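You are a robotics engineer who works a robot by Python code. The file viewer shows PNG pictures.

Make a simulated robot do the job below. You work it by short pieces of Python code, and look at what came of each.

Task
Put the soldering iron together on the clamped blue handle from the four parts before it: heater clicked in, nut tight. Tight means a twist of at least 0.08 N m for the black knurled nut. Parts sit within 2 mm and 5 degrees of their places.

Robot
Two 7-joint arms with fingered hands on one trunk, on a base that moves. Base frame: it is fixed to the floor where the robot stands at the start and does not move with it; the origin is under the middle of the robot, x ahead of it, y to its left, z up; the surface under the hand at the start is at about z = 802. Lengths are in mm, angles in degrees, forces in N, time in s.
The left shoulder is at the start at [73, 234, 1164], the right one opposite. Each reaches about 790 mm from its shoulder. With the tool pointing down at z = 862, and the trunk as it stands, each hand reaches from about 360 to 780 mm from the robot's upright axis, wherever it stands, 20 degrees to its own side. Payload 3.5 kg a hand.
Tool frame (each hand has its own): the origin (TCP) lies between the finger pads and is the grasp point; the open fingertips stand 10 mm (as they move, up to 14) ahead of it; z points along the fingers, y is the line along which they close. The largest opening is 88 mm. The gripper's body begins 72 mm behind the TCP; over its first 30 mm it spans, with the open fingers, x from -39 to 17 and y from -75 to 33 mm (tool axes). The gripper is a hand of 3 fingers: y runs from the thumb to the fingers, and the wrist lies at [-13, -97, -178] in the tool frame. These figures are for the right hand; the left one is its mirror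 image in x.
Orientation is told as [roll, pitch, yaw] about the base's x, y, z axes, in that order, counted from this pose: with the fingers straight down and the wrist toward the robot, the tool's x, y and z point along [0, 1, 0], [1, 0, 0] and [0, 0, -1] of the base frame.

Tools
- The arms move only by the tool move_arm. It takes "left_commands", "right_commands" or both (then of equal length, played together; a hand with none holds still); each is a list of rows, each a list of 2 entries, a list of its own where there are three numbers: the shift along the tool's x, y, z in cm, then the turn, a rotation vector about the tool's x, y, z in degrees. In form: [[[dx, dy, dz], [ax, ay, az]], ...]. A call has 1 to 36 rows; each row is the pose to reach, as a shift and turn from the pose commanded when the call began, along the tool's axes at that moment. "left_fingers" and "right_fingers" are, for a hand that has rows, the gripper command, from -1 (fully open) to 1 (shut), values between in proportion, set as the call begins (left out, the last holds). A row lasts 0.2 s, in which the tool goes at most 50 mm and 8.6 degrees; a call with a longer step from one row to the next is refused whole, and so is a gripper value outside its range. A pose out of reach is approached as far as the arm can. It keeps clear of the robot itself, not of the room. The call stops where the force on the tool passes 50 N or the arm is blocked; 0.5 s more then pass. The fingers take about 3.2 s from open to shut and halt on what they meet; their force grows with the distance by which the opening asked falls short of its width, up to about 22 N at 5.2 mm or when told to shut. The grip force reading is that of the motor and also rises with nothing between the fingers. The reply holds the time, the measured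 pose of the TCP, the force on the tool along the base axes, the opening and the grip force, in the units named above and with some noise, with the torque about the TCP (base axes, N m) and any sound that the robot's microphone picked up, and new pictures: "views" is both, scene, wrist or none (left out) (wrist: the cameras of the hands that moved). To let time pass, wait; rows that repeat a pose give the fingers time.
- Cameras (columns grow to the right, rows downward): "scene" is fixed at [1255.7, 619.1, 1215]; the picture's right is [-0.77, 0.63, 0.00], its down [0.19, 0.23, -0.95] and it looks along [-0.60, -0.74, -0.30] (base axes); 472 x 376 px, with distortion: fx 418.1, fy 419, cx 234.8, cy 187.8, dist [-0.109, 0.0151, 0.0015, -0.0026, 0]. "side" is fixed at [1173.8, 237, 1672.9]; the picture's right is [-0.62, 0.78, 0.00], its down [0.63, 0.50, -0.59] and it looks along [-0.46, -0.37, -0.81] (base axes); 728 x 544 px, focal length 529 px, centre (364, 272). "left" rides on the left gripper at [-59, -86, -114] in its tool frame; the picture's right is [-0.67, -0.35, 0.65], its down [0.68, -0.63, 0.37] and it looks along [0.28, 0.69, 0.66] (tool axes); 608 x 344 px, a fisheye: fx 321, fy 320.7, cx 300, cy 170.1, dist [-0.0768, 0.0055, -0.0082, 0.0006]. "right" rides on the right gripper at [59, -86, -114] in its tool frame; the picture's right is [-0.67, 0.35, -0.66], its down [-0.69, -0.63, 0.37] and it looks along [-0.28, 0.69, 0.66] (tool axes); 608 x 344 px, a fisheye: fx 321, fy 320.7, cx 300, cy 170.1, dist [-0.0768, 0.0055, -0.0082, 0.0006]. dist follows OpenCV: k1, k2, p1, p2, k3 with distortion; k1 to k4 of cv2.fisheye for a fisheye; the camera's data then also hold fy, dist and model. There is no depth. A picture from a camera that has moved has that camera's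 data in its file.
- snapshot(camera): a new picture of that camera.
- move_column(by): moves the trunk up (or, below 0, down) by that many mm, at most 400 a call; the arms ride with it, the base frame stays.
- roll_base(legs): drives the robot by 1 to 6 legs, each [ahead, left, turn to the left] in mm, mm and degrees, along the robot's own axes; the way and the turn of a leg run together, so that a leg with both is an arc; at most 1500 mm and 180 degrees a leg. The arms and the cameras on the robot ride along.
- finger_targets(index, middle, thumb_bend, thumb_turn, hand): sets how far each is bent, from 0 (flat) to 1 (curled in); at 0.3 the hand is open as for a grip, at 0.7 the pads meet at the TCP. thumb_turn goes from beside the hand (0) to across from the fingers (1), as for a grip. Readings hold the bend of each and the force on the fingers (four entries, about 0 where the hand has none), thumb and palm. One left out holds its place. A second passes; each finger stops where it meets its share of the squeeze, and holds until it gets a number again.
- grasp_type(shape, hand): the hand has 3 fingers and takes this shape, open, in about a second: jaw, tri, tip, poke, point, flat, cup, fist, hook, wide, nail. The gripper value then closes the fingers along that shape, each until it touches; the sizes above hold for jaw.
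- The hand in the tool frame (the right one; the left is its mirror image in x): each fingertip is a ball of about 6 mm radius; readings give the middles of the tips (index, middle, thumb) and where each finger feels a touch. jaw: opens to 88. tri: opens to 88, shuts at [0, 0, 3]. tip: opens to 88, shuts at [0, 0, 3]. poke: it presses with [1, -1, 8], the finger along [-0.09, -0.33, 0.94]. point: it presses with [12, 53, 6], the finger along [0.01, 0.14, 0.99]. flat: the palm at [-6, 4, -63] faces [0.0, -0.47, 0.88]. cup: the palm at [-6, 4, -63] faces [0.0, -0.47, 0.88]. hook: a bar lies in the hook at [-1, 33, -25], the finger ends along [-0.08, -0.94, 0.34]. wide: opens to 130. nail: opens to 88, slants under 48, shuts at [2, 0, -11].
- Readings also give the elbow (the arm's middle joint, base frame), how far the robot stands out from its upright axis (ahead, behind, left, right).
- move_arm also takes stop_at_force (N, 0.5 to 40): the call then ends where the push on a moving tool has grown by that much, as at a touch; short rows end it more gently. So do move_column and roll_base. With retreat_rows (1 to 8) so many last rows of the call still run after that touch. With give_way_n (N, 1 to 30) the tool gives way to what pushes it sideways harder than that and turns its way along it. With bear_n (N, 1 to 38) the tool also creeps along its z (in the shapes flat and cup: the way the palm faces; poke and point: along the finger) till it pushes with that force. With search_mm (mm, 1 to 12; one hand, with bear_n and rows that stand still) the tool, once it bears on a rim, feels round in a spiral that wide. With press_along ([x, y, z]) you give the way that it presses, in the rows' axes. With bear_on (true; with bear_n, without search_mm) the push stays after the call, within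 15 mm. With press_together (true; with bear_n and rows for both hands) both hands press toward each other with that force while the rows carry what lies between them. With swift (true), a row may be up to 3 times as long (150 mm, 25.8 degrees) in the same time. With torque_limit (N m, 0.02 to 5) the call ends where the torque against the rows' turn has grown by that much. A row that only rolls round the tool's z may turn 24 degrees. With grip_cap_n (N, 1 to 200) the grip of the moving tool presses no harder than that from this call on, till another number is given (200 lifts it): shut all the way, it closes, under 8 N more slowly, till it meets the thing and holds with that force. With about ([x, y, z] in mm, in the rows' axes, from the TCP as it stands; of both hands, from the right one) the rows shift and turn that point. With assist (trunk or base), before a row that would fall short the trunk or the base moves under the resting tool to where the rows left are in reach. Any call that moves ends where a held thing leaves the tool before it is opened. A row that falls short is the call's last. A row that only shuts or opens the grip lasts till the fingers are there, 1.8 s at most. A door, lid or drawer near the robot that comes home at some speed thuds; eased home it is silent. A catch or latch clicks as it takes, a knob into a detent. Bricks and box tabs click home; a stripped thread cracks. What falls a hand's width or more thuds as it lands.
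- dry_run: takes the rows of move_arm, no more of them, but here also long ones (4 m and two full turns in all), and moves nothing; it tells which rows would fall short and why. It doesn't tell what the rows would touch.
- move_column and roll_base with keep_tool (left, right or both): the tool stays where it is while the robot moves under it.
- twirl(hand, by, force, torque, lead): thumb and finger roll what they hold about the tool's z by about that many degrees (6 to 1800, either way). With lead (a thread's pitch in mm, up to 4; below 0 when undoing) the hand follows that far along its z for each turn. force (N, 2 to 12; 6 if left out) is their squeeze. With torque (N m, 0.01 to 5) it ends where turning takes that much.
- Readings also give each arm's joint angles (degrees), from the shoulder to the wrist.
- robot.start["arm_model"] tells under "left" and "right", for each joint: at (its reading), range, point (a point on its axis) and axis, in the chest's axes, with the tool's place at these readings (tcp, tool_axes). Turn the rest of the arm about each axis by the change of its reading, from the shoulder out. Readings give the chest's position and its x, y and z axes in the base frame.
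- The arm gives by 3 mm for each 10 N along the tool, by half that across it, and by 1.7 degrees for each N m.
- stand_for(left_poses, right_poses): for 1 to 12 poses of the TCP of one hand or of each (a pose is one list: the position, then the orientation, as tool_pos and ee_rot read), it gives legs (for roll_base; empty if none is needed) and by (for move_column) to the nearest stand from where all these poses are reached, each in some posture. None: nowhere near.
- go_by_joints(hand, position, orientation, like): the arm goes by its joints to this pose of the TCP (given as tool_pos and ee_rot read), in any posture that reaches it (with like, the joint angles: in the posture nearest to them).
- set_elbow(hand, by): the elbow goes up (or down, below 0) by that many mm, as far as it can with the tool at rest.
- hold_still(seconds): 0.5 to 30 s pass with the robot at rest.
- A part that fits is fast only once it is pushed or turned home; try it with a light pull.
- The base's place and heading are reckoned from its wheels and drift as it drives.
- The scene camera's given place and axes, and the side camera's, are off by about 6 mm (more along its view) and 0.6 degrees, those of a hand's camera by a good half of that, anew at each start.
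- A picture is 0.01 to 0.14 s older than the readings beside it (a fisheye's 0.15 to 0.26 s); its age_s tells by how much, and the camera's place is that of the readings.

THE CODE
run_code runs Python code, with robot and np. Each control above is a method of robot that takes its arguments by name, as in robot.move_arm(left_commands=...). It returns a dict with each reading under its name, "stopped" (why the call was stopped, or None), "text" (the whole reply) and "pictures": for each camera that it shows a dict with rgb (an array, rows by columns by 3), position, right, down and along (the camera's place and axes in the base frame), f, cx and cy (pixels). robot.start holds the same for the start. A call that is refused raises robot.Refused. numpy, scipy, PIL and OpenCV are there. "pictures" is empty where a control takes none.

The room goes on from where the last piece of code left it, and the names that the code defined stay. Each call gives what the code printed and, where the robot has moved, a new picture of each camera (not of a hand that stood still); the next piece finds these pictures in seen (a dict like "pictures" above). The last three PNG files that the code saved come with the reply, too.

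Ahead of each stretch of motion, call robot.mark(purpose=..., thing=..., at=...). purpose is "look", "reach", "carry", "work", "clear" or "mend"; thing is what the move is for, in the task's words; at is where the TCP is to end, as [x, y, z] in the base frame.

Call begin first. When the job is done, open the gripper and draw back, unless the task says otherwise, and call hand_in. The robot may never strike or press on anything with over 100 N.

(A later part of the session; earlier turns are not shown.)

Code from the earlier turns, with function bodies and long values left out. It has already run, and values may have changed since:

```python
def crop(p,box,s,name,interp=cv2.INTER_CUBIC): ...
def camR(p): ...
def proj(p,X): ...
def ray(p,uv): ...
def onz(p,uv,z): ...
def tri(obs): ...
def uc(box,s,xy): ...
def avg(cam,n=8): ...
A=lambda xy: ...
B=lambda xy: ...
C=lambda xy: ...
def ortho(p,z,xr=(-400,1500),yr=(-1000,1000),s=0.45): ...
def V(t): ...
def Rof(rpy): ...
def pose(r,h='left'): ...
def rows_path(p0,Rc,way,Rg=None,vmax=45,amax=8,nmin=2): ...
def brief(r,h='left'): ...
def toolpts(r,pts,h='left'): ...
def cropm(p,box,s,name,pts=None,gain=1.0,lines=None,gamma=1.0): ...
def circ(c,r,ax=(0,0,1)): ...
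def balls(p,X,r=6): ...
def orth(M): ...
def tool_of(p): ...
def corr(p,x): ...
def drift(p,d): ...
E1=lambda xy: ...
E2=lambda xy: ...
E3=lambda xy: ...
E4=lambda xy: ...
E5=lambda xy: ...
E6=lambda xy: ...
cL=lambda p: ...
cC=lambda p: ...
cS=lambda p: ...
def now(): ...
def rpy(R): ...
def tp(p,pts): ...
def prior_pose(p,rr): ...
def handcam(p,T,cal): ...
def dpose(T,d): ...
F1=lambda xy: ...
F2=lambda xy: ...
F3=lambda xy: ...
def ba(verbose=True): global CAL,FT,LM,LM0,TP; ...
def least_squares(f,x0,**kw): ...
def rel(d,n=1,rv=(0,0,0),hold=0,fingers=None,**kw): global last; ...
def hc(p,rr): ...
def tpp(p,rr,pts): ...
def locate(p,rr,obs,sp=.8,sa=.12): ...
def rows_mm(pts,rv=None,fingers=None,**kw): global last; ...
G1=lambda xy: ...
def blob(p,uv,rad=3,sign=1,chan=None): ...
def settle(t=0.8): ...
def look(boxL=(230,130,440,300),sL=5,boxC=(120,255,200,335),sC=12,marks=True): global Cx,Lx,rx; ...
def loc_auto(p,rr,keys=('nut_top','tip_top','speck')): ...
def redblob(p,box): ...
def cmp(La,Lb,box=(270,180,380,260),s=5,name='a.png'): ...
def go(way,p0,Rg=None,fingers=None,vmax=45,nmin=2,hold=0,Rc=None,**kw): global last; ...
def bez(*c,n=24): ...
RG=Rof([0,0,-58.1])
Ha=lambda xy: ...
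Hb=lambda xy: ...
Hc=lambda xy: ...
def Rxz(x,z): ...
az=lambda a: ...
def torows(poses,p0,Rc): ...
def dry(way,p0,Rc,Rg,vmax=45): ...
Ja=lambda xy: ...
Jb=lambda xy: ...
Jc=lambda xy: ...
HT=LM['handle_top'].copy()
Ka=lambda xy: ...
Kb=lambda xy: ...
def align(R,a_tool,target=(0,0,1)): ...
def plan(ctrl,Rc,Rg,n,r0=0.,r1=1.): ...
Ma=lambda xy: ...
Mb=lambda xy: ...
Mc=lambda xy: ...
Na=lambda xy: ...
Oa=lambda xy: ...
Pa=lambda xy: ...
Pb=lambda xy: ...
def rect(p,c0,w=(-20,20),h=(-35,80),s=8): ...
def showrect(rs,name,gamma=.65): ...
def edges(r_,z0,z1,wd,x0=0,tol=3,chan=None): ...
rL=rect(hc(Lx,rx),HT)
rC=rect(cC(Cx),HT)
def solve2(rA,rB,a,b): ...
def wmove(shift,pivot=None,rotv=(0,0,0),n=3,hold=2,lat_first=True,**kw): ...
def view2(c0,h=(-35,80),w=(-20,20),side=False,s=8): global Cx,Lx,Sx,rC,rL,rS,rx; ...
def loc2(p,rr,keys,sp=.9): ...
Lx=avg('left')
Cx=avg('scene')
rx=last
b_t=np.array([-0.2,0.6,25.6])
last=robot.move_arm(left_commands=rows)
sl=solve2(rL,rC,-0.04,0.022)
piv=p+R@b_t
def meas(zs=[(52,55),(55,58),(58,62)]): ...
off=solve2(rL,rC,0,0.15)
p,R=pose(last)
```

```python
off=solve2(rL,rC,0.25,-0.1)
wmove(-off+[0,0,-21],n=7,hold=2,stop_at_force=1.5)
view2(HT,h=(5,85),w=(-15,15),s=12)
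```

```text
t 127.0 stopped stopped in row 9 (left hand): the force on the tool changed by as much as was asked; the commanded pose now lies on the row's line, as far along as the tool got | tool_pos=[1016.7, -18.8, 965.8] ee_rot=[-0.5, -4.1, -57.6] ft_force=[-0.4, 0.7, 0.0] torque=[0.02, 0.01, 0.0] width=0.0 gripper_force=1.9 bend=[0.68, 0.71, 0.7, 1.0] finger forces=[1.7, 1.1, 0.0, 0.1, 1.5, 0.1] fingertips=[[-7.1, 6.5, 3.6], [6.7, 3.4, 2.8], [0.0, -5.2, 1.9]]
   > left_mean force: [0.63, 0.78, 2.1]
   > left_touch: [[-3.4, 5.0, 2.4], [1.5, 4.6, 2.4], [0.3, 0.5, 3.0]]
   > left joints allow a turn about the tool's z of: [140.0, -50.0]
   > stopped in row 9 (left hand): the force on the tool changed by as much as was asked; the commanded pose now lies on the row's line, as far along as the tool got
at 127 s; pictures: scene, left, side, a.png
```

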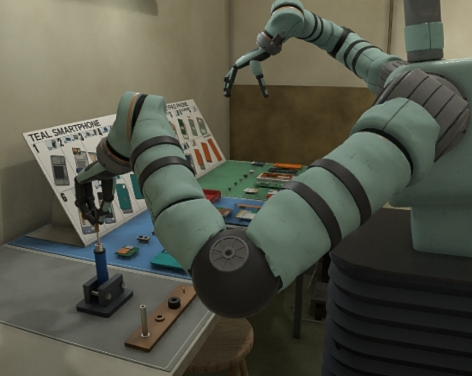

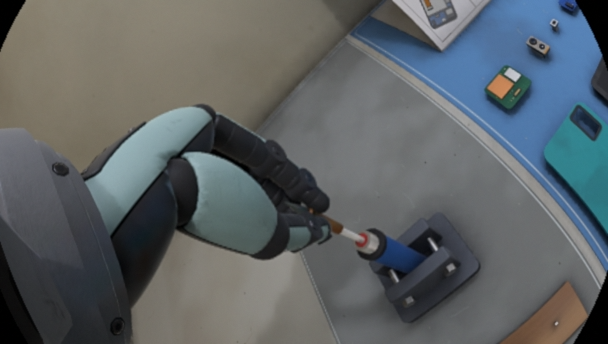

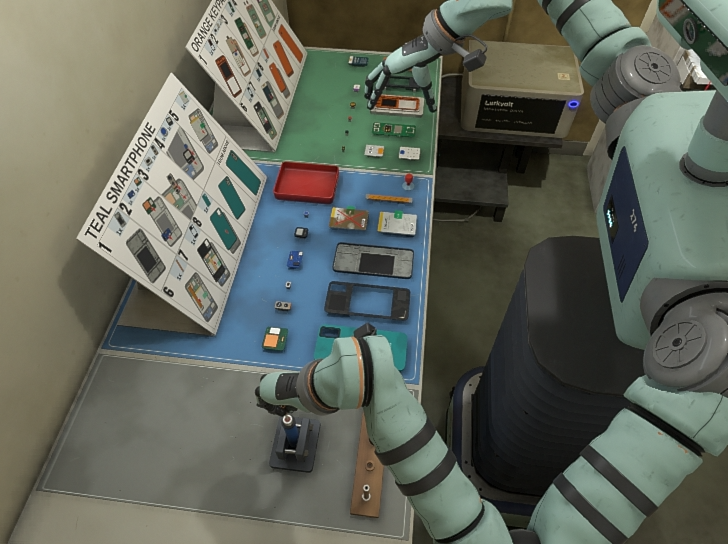

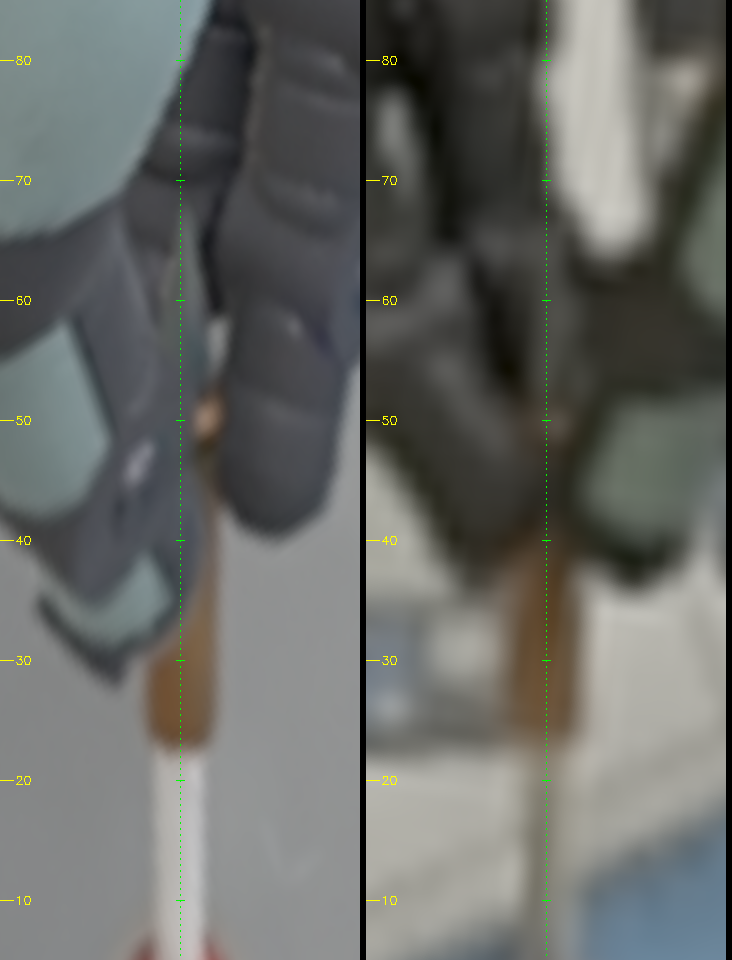

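```python
p0,Rc=pose(last)
SL=np.array([1008.77,120.25,862.5])
p1=p0+[0,-1,30]
goal=SL+[0,0,17]-RG@np.array([0,1.0,0])
ps=plan([p1,p1+[0,5,35],goal+[0,-20,110],goal],Rc,RG,9,.1,.8)
rows1=[[[0,0,0],[0,0,0]]]+torows([(p0+(p1-p0)*f,Rc) for f in(.4,1)],p0,Rc)
rows2=torows(ps,p1,Rc);rows2+=[rows2[-1]]*2
for p,R in ps: print(np.round(p,1))
d=robot.dry_run(left_commands=rows1+torows(ps+[(goal-[0,0,26],RG)],p0,Rc))['text'];print(d)
if d.startswith('every row'):
    robot.mark(purpose="clear",thing="copper tip",at=p1.round(1).tolist())
    last=robot.move_arm(left_commands=rows1,left_fingers=.45);brief(last)
    view2(HT,h=(-5,95),w=(-22,22),s=9)
```

```text
[1016.3  -13.  1005.4]
[1015.     7.4 1007.2]
[1013.3   33.   998.6]
[1011.6   58.9  982.4]
[1010.1   82.1  960.5]
[1009.1  100.2  935.6]
[1008.5  112.1  911.4]
[1008.3  118.5  891.5]
[1008.2  121.1  879.5]
every row is in reach
left fingertips at the last pose, as now bent (base frame): [[1006.0, 111.0, 849.0], [1016.0, 122.0, 850.0], [1005.0, 125.0, 851.0]]
t 129.0 stopped None | tool_pos=[1014.8, -20.5, 996.2] ee_rot=[-0.5, -4.1, -57.6] ft_force=[-0.7, -0.2, -0.3] torque=[0.0, 0.07, 0.02] width=22.2 gripper_force=0.0 bend=[0.59, 0.59, 0.6, 1.0] finger forces=[0.1, 0.0, 0.0, 0.1, 0.0, 0.0] fingertips=[[-7.0, 17.5, 4.3], [6.9, 17.8, 3.4], [-0.2, -19.2, 2.6]]
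   > left joints allow a turn about the tool's z of: [130.0, -60.0]
at 129 s; pictures: scene, left, side, a.png
```

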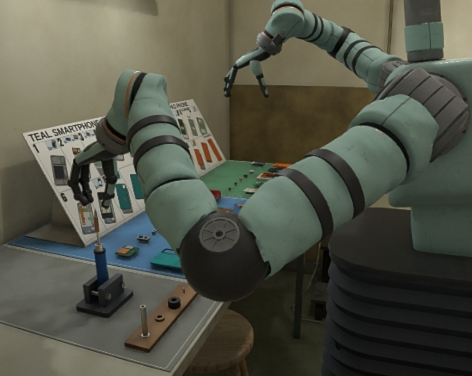

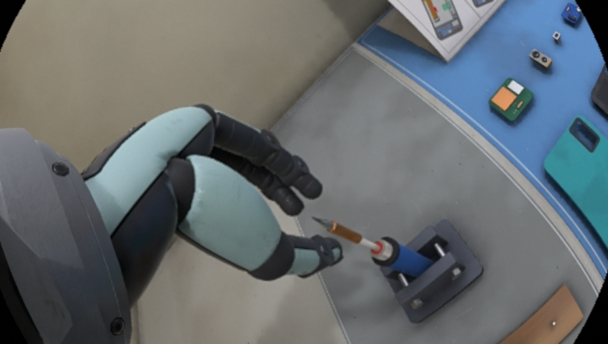

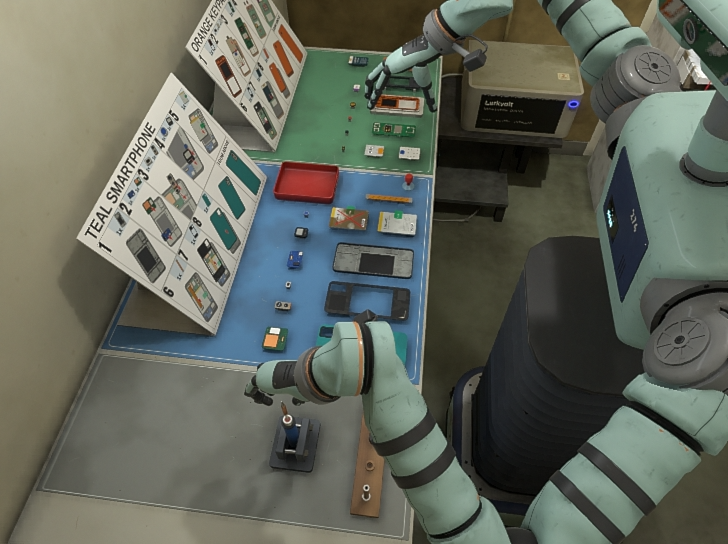

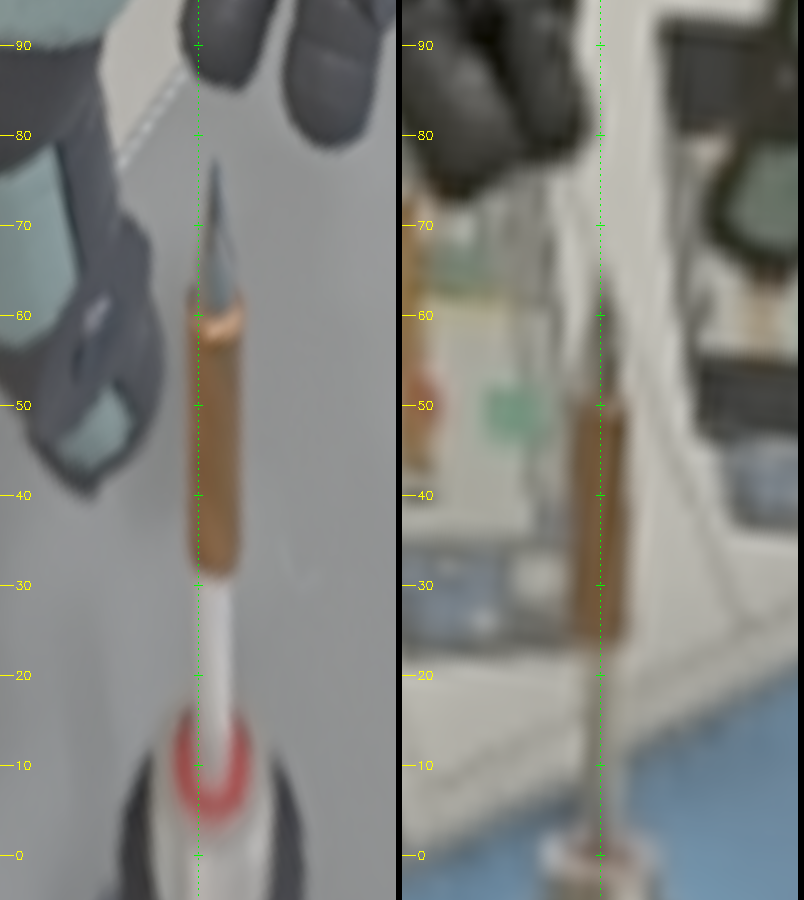

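```python
robot.mark(purpose="reach",thing="sleeve",at=(goal-[0,0,25]).round(1).tolist())
last=robot.move_arm(left_commands=rows2,left_fingers=.55);brief(last);print(last['left_elbow'],last['left_joint angles'])
view2(SL,h=(-60,40),w=(-28,28),s=9)
cropm(hc(Lx,rx),(230,130,500,330),4,'b.png',gamma=.7)
T=loc2(Lx,rx,['nut_top','speck','sleeve_top']);print(T[0],rpy(T[1]),T[1].T@(SL-T[0]))
```

```text
t 131.3 stopped None | tool_pos=[1008.0, 121.1, 878.9] ee_rot=[0.0, -0.2, -58.2] ft_force=[0.3, -0.2, -0.2] torque=[0.03, -0.02, 0.01] width=19.9 gripper_force=0.1 bend=[0.61, 0.61, 0.61, 1.0] finger forces=[0.0, 0.1, 0.0, 0.0, 0.0, 0.0] fingertips=[[-6.9, 15.9, 2.8], [7.0, 16.2, 3.6], [0.4, -17.1, 2.9]]
   > left_mean force: [0.21, 0.1, -0.09]
   > left joints allow a turn about the tool's z of: [290.0, -50.0]
[950.8, 484.4, 968.9] [7.4, 53.7, 0.8, 128.3, 68.5, -95.7, 60.9]
[('nut_top', array([473.1, 145.6])), ('speck', array([498.6,  55.4])), ('sleeve_top', array([328.8, 227.1]))]
located [1007.42  120.84  879.24] [  0.03  -0.23 -58.17] d [-0.45 -0.06  0.7  -0.01  0.03 -0.01] cost 0.67
[1007.42  120.84  879.24] [  0.03  -0.23 -58.17] [ 0.83  1.15 16.75]
at 131 s; pictures: scene, left, side, a.png, b.png
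```

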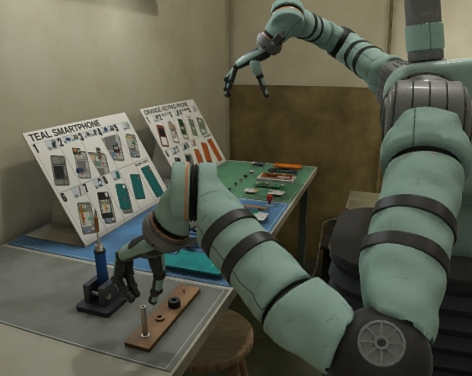

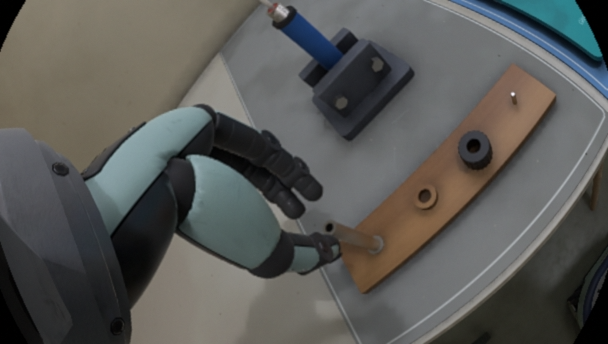

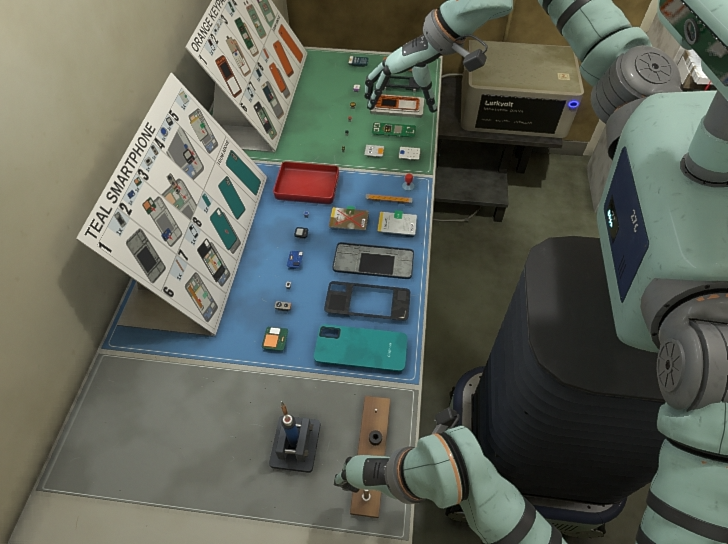

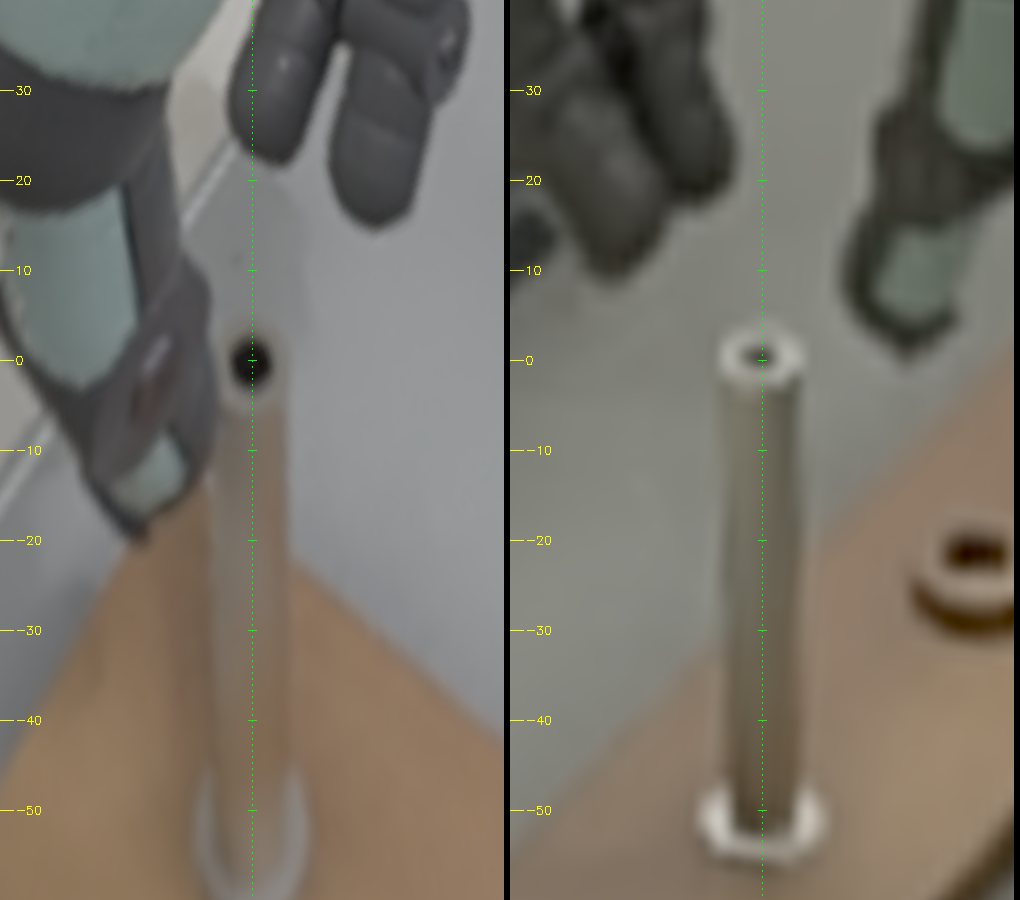

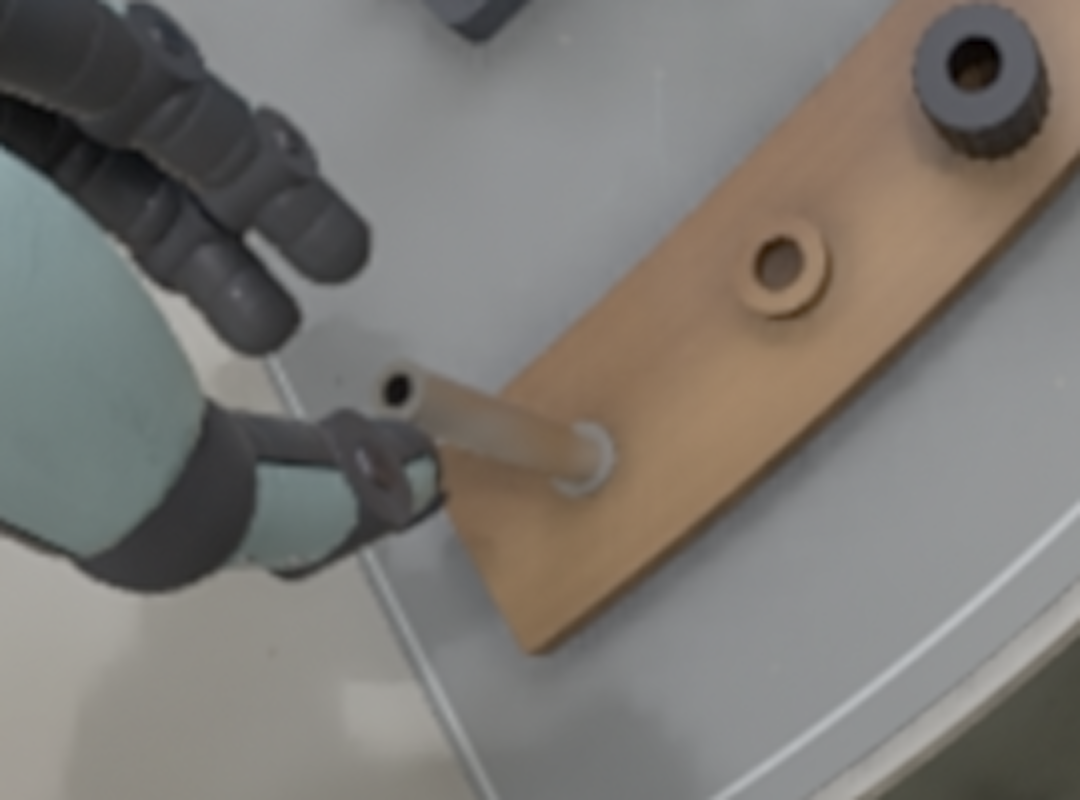

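```python
rel([0.6,0.2,25],n=3,hold=2,fingers=.62)
view2(SL,h=(-60,40),w=(-28,28),s=9)
cropm(hc(Lx,rx),(230,130,500,330),4,'b.png',gamma=.7)
T=loc2(Lx,rx,['nut_top','speck']);print(T[0],rpy(T[1]),T[1].T@(SL-T[0]))
print(proj(handcam(Lx,T,CAL[:6]),SL))
```

```text
t 132.4 stopped None | tool_pos=[1009.1, 121.6, 853.8] ee_rot=[0.0, -0.2, -58.2] ft_force=[-0.3, 0.5, 0.3] torque=[0.02, 0.05, 0.01] width=16.8 gripper_force=0.0 bend=[0.62, 0.63, 0.62, 1.0] finger forces=[0.0, 0.0, 0.1, 0.0, 0.0, 0.1] fingertips=[[-7.1, 14.0, 3.0], [7.3, 14.4, 3.1], [0.1, -14.6, 3.7]]
   > left_mean force: [0.4, -0.07, 0.36]
   > left joints allow a turn about the tool's z of: [280.0, -110.0]
[('nut_top', array([463.6, 123.5])), ('speck', array([491.2,  31.8]))]
located [1008.11  121.35  853.31] [  0.02  -0.14 -58.15] d [-1.11 -0.25 -0.05  0.01  0.01 -0.02] cost 0.9
[1008.11  121.35  853.31] [  0.02  -0.14 -58.15] [-0.02  1.3  -9.18]
[297.52 213.36]
at 132 s; pictures: scene, left, side, a.png, b.png
```

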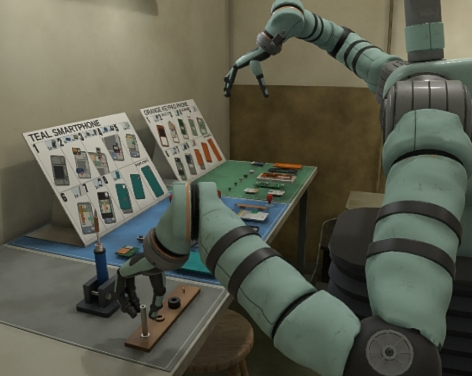

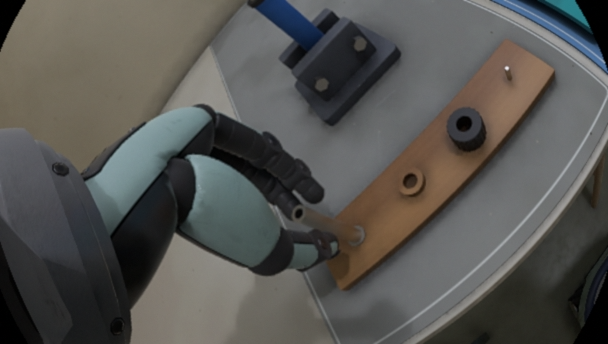

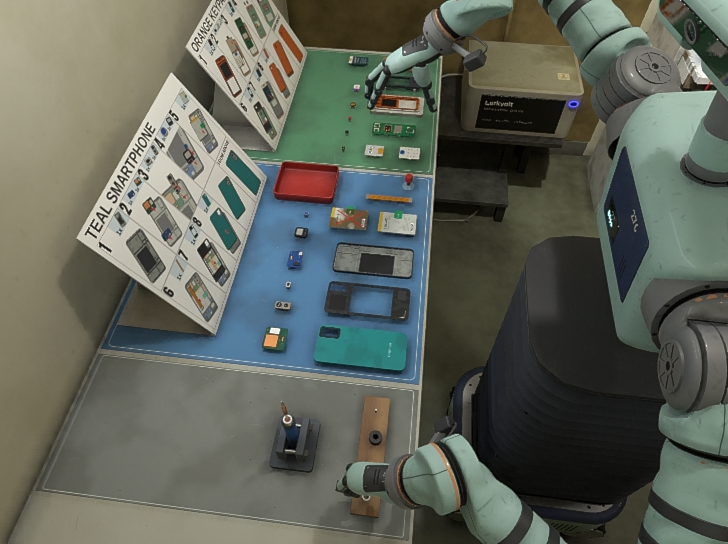

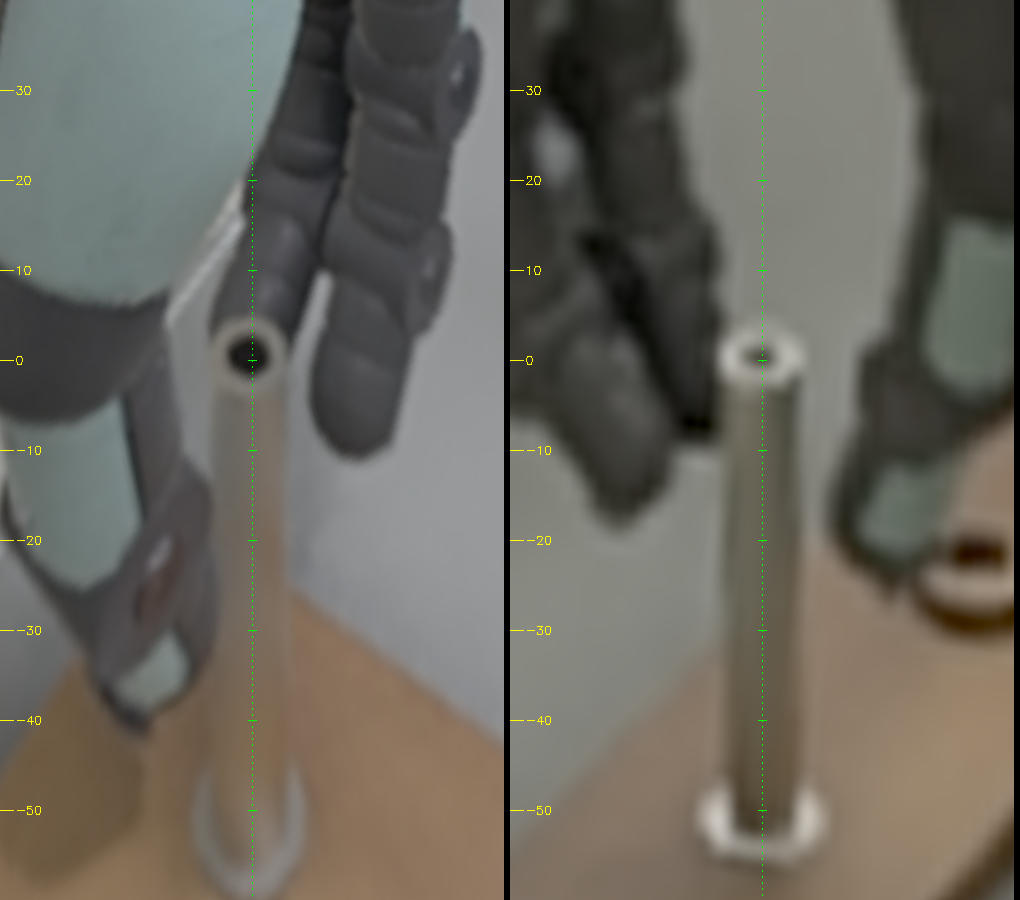

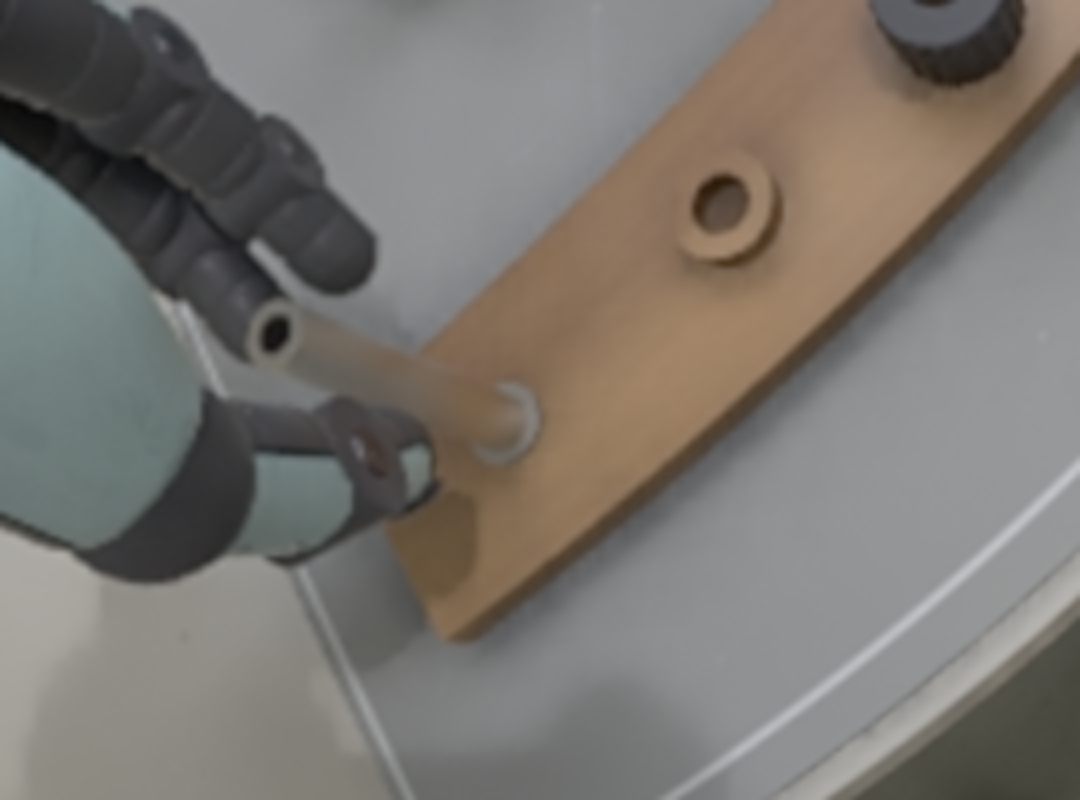

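```python
rel([0,0,0],n=1,hold=3,fingers=1,grip_cap_n=2)
view2(SL,h=(-60,40),w=(-28,28),s=9)
cropm(hc(Lx,rx),(230,130,500,330),4,'b.png',gamma=.7)
```

```text
t 134.0 stopped None | tool_pos=[1009.1, 121.6, 854.0] ee_rot=[0.0, -0.2, -58.1] ft_force=[0.6, -0.3, 0.2] torque=[-0.02, 0.0, -0.03] width=0.2 gripper_force=2.2 bend=[0.68, 0.69, 0.7, 1.0] finger forces=[1.6, 1.3, 0.1, 0.0, 2.3, 0.1] fingertips=[[-7.2, 6.0, 3.7], [6.7, 6.8, 3.0], [-0.2, -7.8, 2.7]]
   > left_mean force: [0.22, 0.05, 0.22]
   > left_touch: [[-3.0, 2.9, 4.0], [3.7, 4.7, 3.9], [1.3, -3.0, 3.3]]
   > left joints allow a turn about the tool's z of: [280.0, -110.0]
at 134 s; pictures: scene, left, side, a.png, b.png
```

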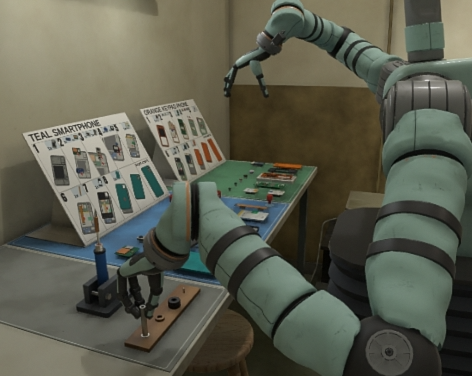

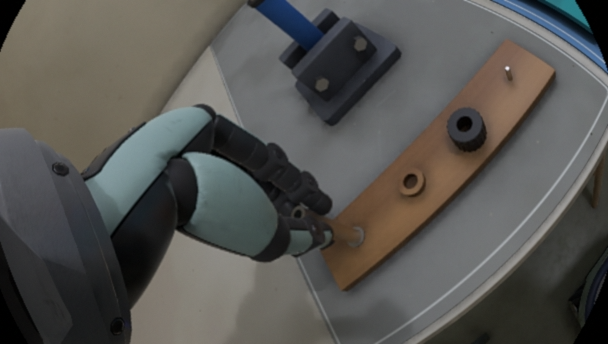

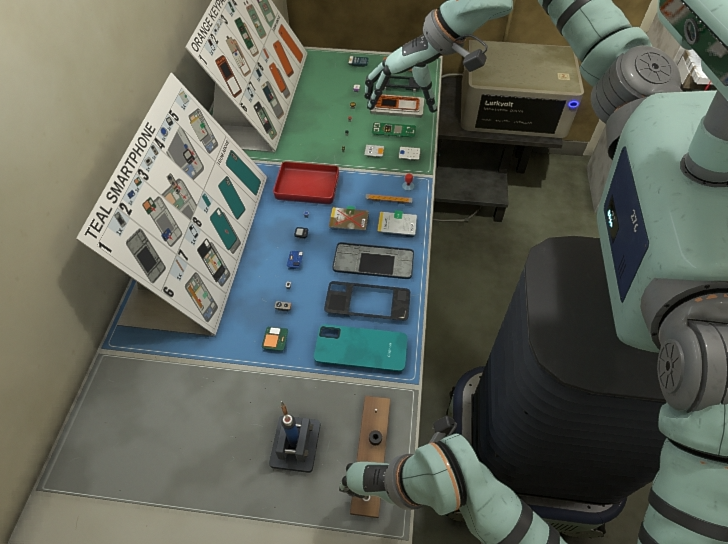

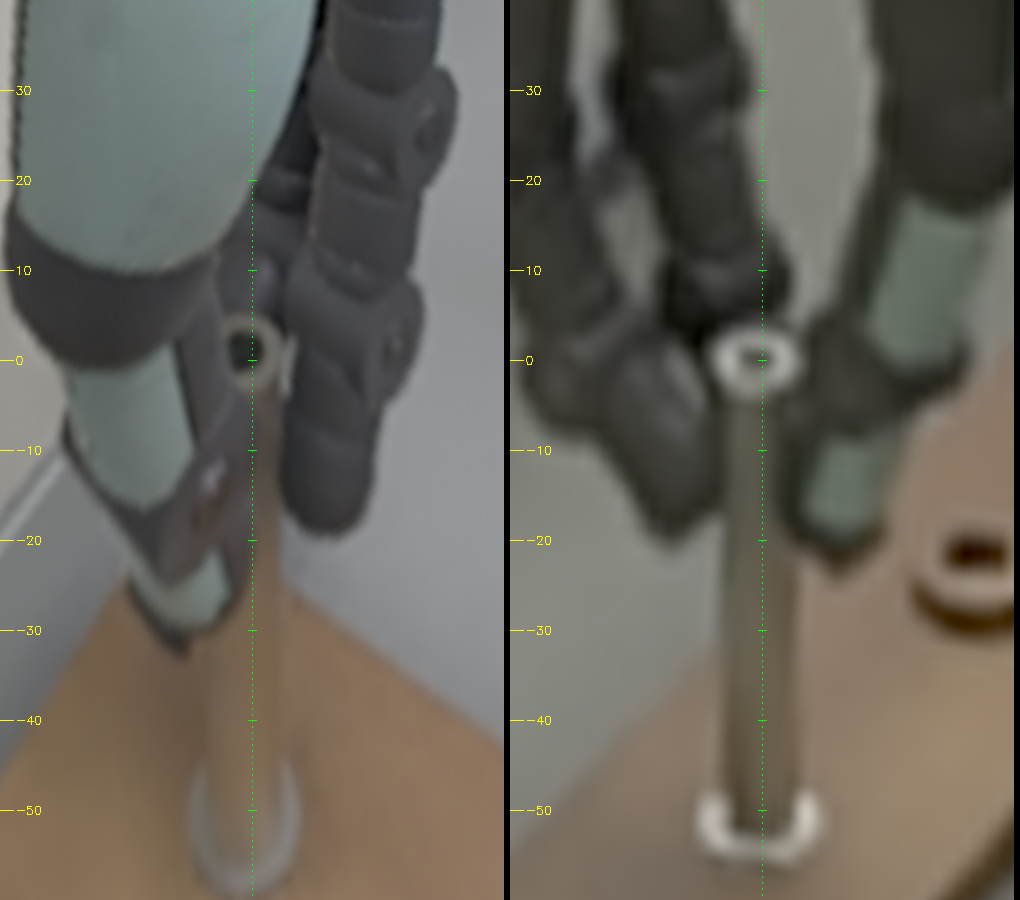

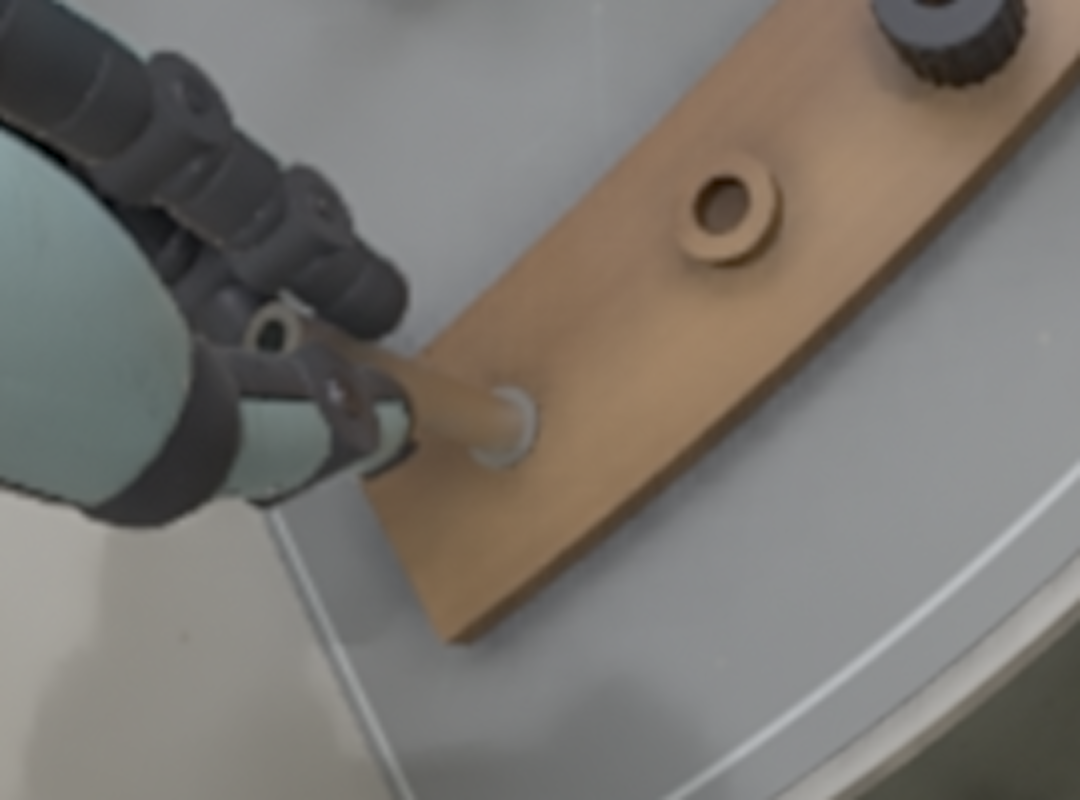

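```python
p0,Rc=pose(last);p0=np.array([1008.4,121.4,853.5])
b_s=np.array([0.4,1.4,44.])
p1=p0+[0,0,22]
goal=np.array([HT[0]+.3,HT[1],916.5+67+5])-RG@b_s
ps=plan([p1,p1+[0,0,120],goal+[0,75,18],goal],Rc,RG,12)
for p,R in ps: print(np.round(p+R@b_s,1))
rows2=torows(ps,p1,Rc);rows2+=[rows2[-1]]*2
d=robot.dry_run(left_commands=torows([(p1,Rc)]+ps,p0,Rc))['text'];print(d)
if d.startswith('every row'):
    robot.mark(purpose="carry",thing="sleeve",at=goal.round(1).tolist())
    rows_mm([[0,0,-4],[0,0,-12],[0,0,-22]])
    ff=last['left_finger forces']
    if last['stopped'] is None and min(ff[0],ff[1],ff[4])>.8 and last['left_fingertips'][2][1]<-5.5:
        last=robot.move_arm(left_commands=rows2);brief(last)
        view2(HT,h=(20,135),w=(-22,22),s=8)
        cropm(hc(Lx,rx),(230,130,500,330),4,'b.png',gamma=.7)
```

```text
[1009.6  120.2  841.1]
[1009.7  119.3  856.8]
[1009.9  116.7  877.1]
[1010.5  111.4  900.6]
[1011.4  102.1  925.5]
[1012.6   88.   949.3]
[1014.1   69.1  969.4]
[1015.4   46.6  983.3]
[1016.5   23.6  990.3]
[1017.1    3.2  991.8]
[1017.3  -12.4  990.4]
[1017.4  -21.8  988.5]
every row is in reach
left fingertips at the last pose, as now bent (base frame): [[1014.0, -31.0, 1029.0], [1026.0, -24.0, 1030.0], [1012.0, -15.0, 1030.0]]
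t 135.1 stopped None | tool_pos=[1009.3, 119.6, 874.7] ee_rot=[0.0, -0.2, -58.1] ft_force=[-0.4, -0.4, -0.8] torque=[0.02, -0.01, 0.0] width=0.2 gripper_force=2.3 bend=[0.68, 0.69, 0.7, 1.0] finger forces=[1.5, 1.4, 0.1, 0.0, 2.0, 0.1] fingertips=[[-7.2, 6.0, 3.7], [7.2, 8.5, 3.0], [-0.2, -7.8, 2.7]]
   > left_touch: [[-4.0, 2.3, 3.9], [4.1, 4.5, 3.2], [1.1, -3.2, 3.2]]
   > left joints allow a turn about the tool's z of: [290.0, -50.0]
t 138.2 stopped None | tool_pos=[1017.1, -20.6, 1033.0] ee_rot=[0.2, 0.2, -58.1] ft_force=[-0.4, 0.6, 0.1] torque=[0.02, -0.04, -0.03] width=0.1 gripper_force=1.9 bend=[0.68, 0.69, 0.7, 1.0] finger forces=[1.5, 1.3, 0.0, 0.1, 2.1, 0.0] fingertips=[[-7.2, 6.0, 3.7], [7.4, 6.5, 3.0], [-0.2, -7.8, 2.7]]
   > left_mean force: [0.19, 0.2, -0.07]
   > left_touch: [[-4.7, 3.6, 4.3], [4.4, 4.5, 3.7], [2.0, -3.3, 2.8]]
   > left joints allow a turn about the tool's z of: [110.0, -70.0]
at 138 s; pictures: scene, left, side, a.png, b.png
```

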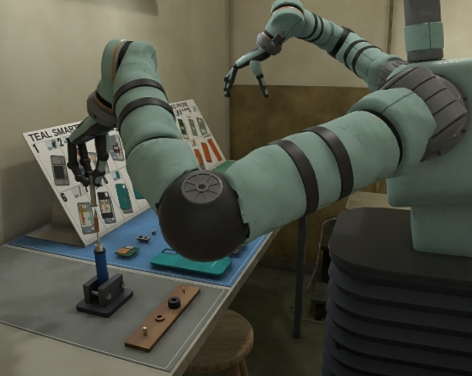

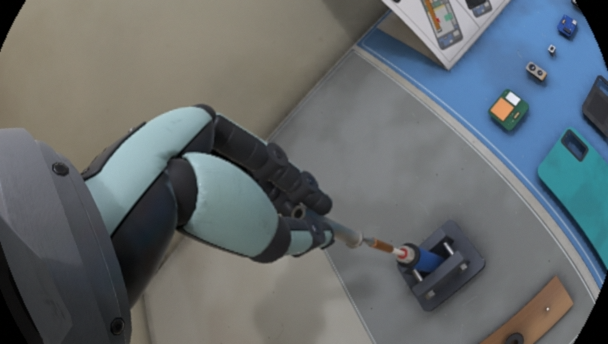

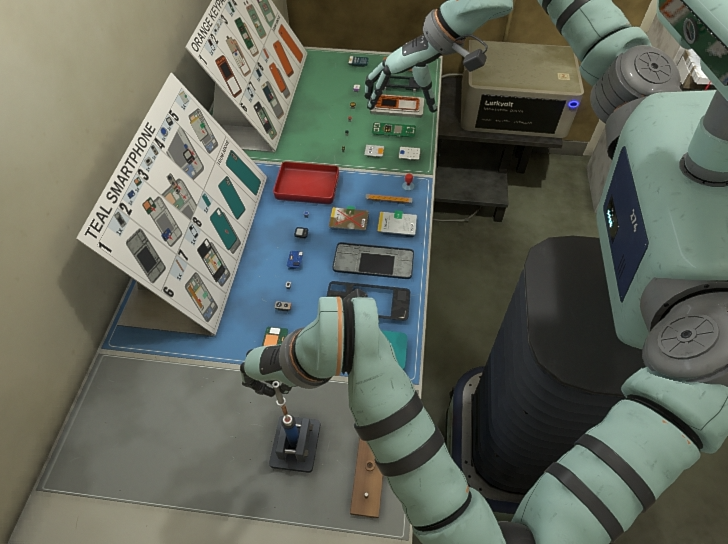

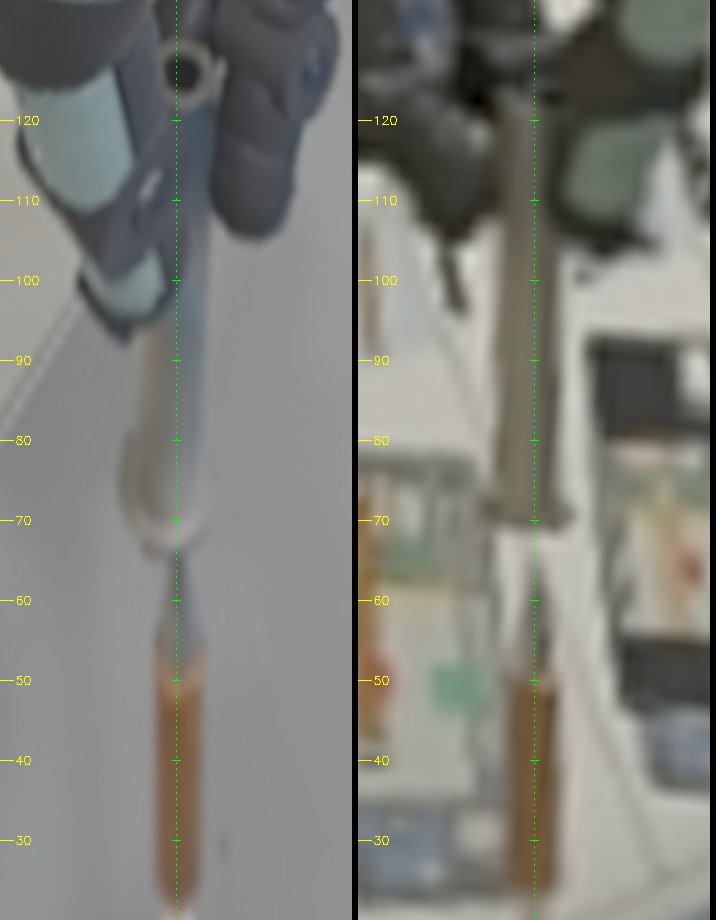

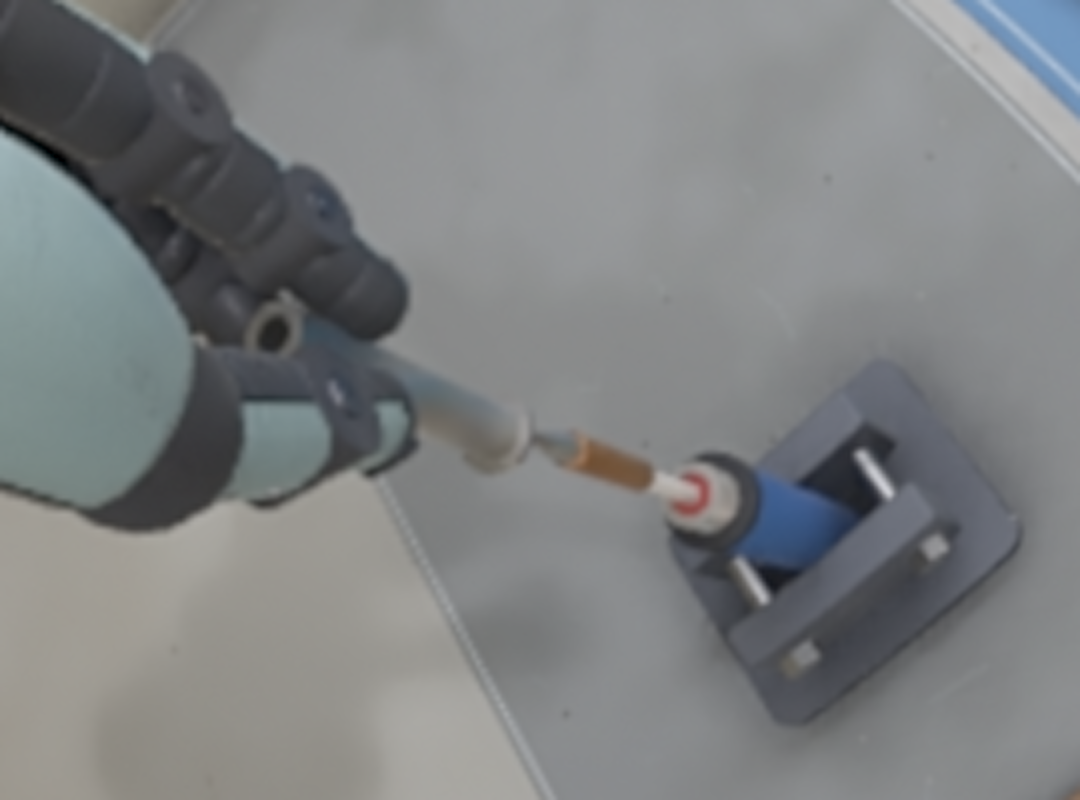

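```python
for z in [(28,34),(40,46)]: print('tip',z,'L',edges(rL,*z,6,0,2.5),'C',edges(rC,*z,6.3,0,2.5))
for z in [(73,77),(78,82),(84,88),(90,94),(96,102),(112,120)]: print('slv',z,'L',edges(rL,*z,8.5,-.7,2.2),'C',edges(rC,*z,8.5,-.7,2.5))
print('flange',edges(rL,73,77,12,-1.3,2))
rL2=rect(hc(Lx,rx),HT,(-14,14),(40,135),11);rC2=rect(cC(Cx),HT,(-14,14),(40,135),11)
rL2['im']=np.clip((rL2['im']-60)*3.5,0,255);showrect([rL2,rC2],'a.png',gamma=.9)
```

```text
tip (28, 34) L (0.25, 5.56) C (-0.19, 6.95)
tip (40, 46) L (0.27, 5.69) C (-0.27, 6.72)
slv (73, 77) L (-2.32, 9.39) C (-0.98, 8.37)
slv (78, 82) L (-1.84, 9.52) C (-0.98, 8.28)
slv (84, 88) L (-0.61, 7.66) C (-0.67, 8.29)
slv (90, 94) L (-1.05, 9.05) C (0.37, 11.45)
slv (96, 102) L (0.5, 6.86) C (-0.84, 8.11)
slv (112, 120) L (-0.83, 10.48) C (-2.36, 7.46)
flange (-2.26, 10.18)
at 138 s; pictures: a.png
```

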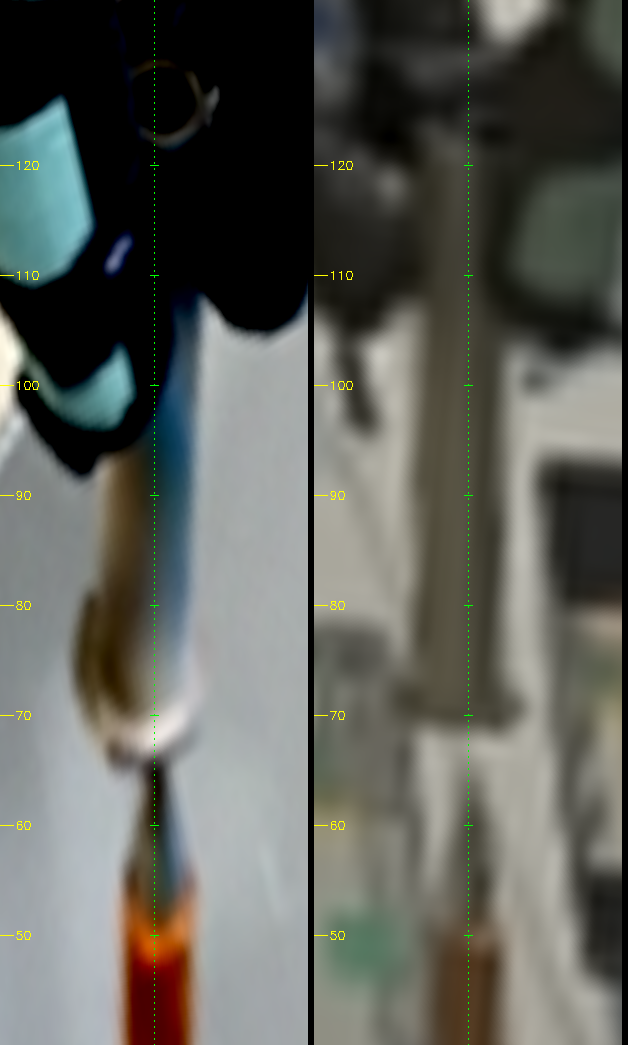

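```python
off=solve2(rL,rC,-1.65,-0.8);sl=solve2(rL,rC,0.045,0.005)
p,R=pose(last);piv=p+R@b_s
robot.mark(purpose="carry",thing="sleeve",at=[1016.5,-20.5,961.5])
wmove(-off+[0,0,-15],piv,np.cross(sl+[0,0,1],[0,0,1]),n=4,hold=2,stop_at_force=1.5)
view2(HT,h=(20,120),w=(-14,14),s=10)
for z in [(28,34),(38,44)]: print('tip',z,'L',edges(rL,*z,6,0,2.5),'C',edges(rC,*z,6.3,0,2.5))
for z in [(58,62),(64,68),(70,75),(76,82)]: print('slv',z,'L',edges(rL,*z,8.5,0,2),'C',edges(rC,*z,8.5,0,2))
rL2=dict(rL);rL2['im']=np.clip((rL2['im']-60)*3,0,255);showrect([rL,rL2,rC],'a.png',gamma=.75)
```

```text
t 139.5 stopped None | tool_pos=[1016.8, -20.9, 1016.5] ee_rot=[-2.3, -1.2, -58.1] ft_force=[-0.6, 0.9, 0.0] torque=[0.01, -0.01, -0.03] width=0.1 gripper_force=2.3 bend=[0.68, 0.69, 0.7, 1.0] finger forces=[1.5, 1.3, 0.1, 0.0, 2.0, 0.1] fingertips=[[-7.2, 6.0, 3.7], [7.4, 6.5, 3.0], [-0.2, -7.8, 2.7]]
   > left_mean force: [-0.19, 0.06, 0.08]
   > left_touch: [[-3.9, 3.0, 4.3], [3.7, 3.8, 2.9], [1.1, -2.6, 3.4]]
   > left joints allow a turn about the tool's z of: [120.0, -60.0]
tip (28, 34) L (0.6, 5.76) C (-0.2, 6.95)
tip (38, 44) L (0.71, 5.84) C (-0.27, 6.82)
slv (58, 62) L (-0.52, 9.67) C (0.13, 8.83)
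slv (64, 68) L (0.62, 7.88) C (0.91, 7.84)
slv (70, 75) L (0.52, 7.88) C (0.15, 8.2)
slv (76, 82) L (1.07, 6.94) C (0.4, 8.06)
at 140 s; pictures: scene, left, side, a.png
```

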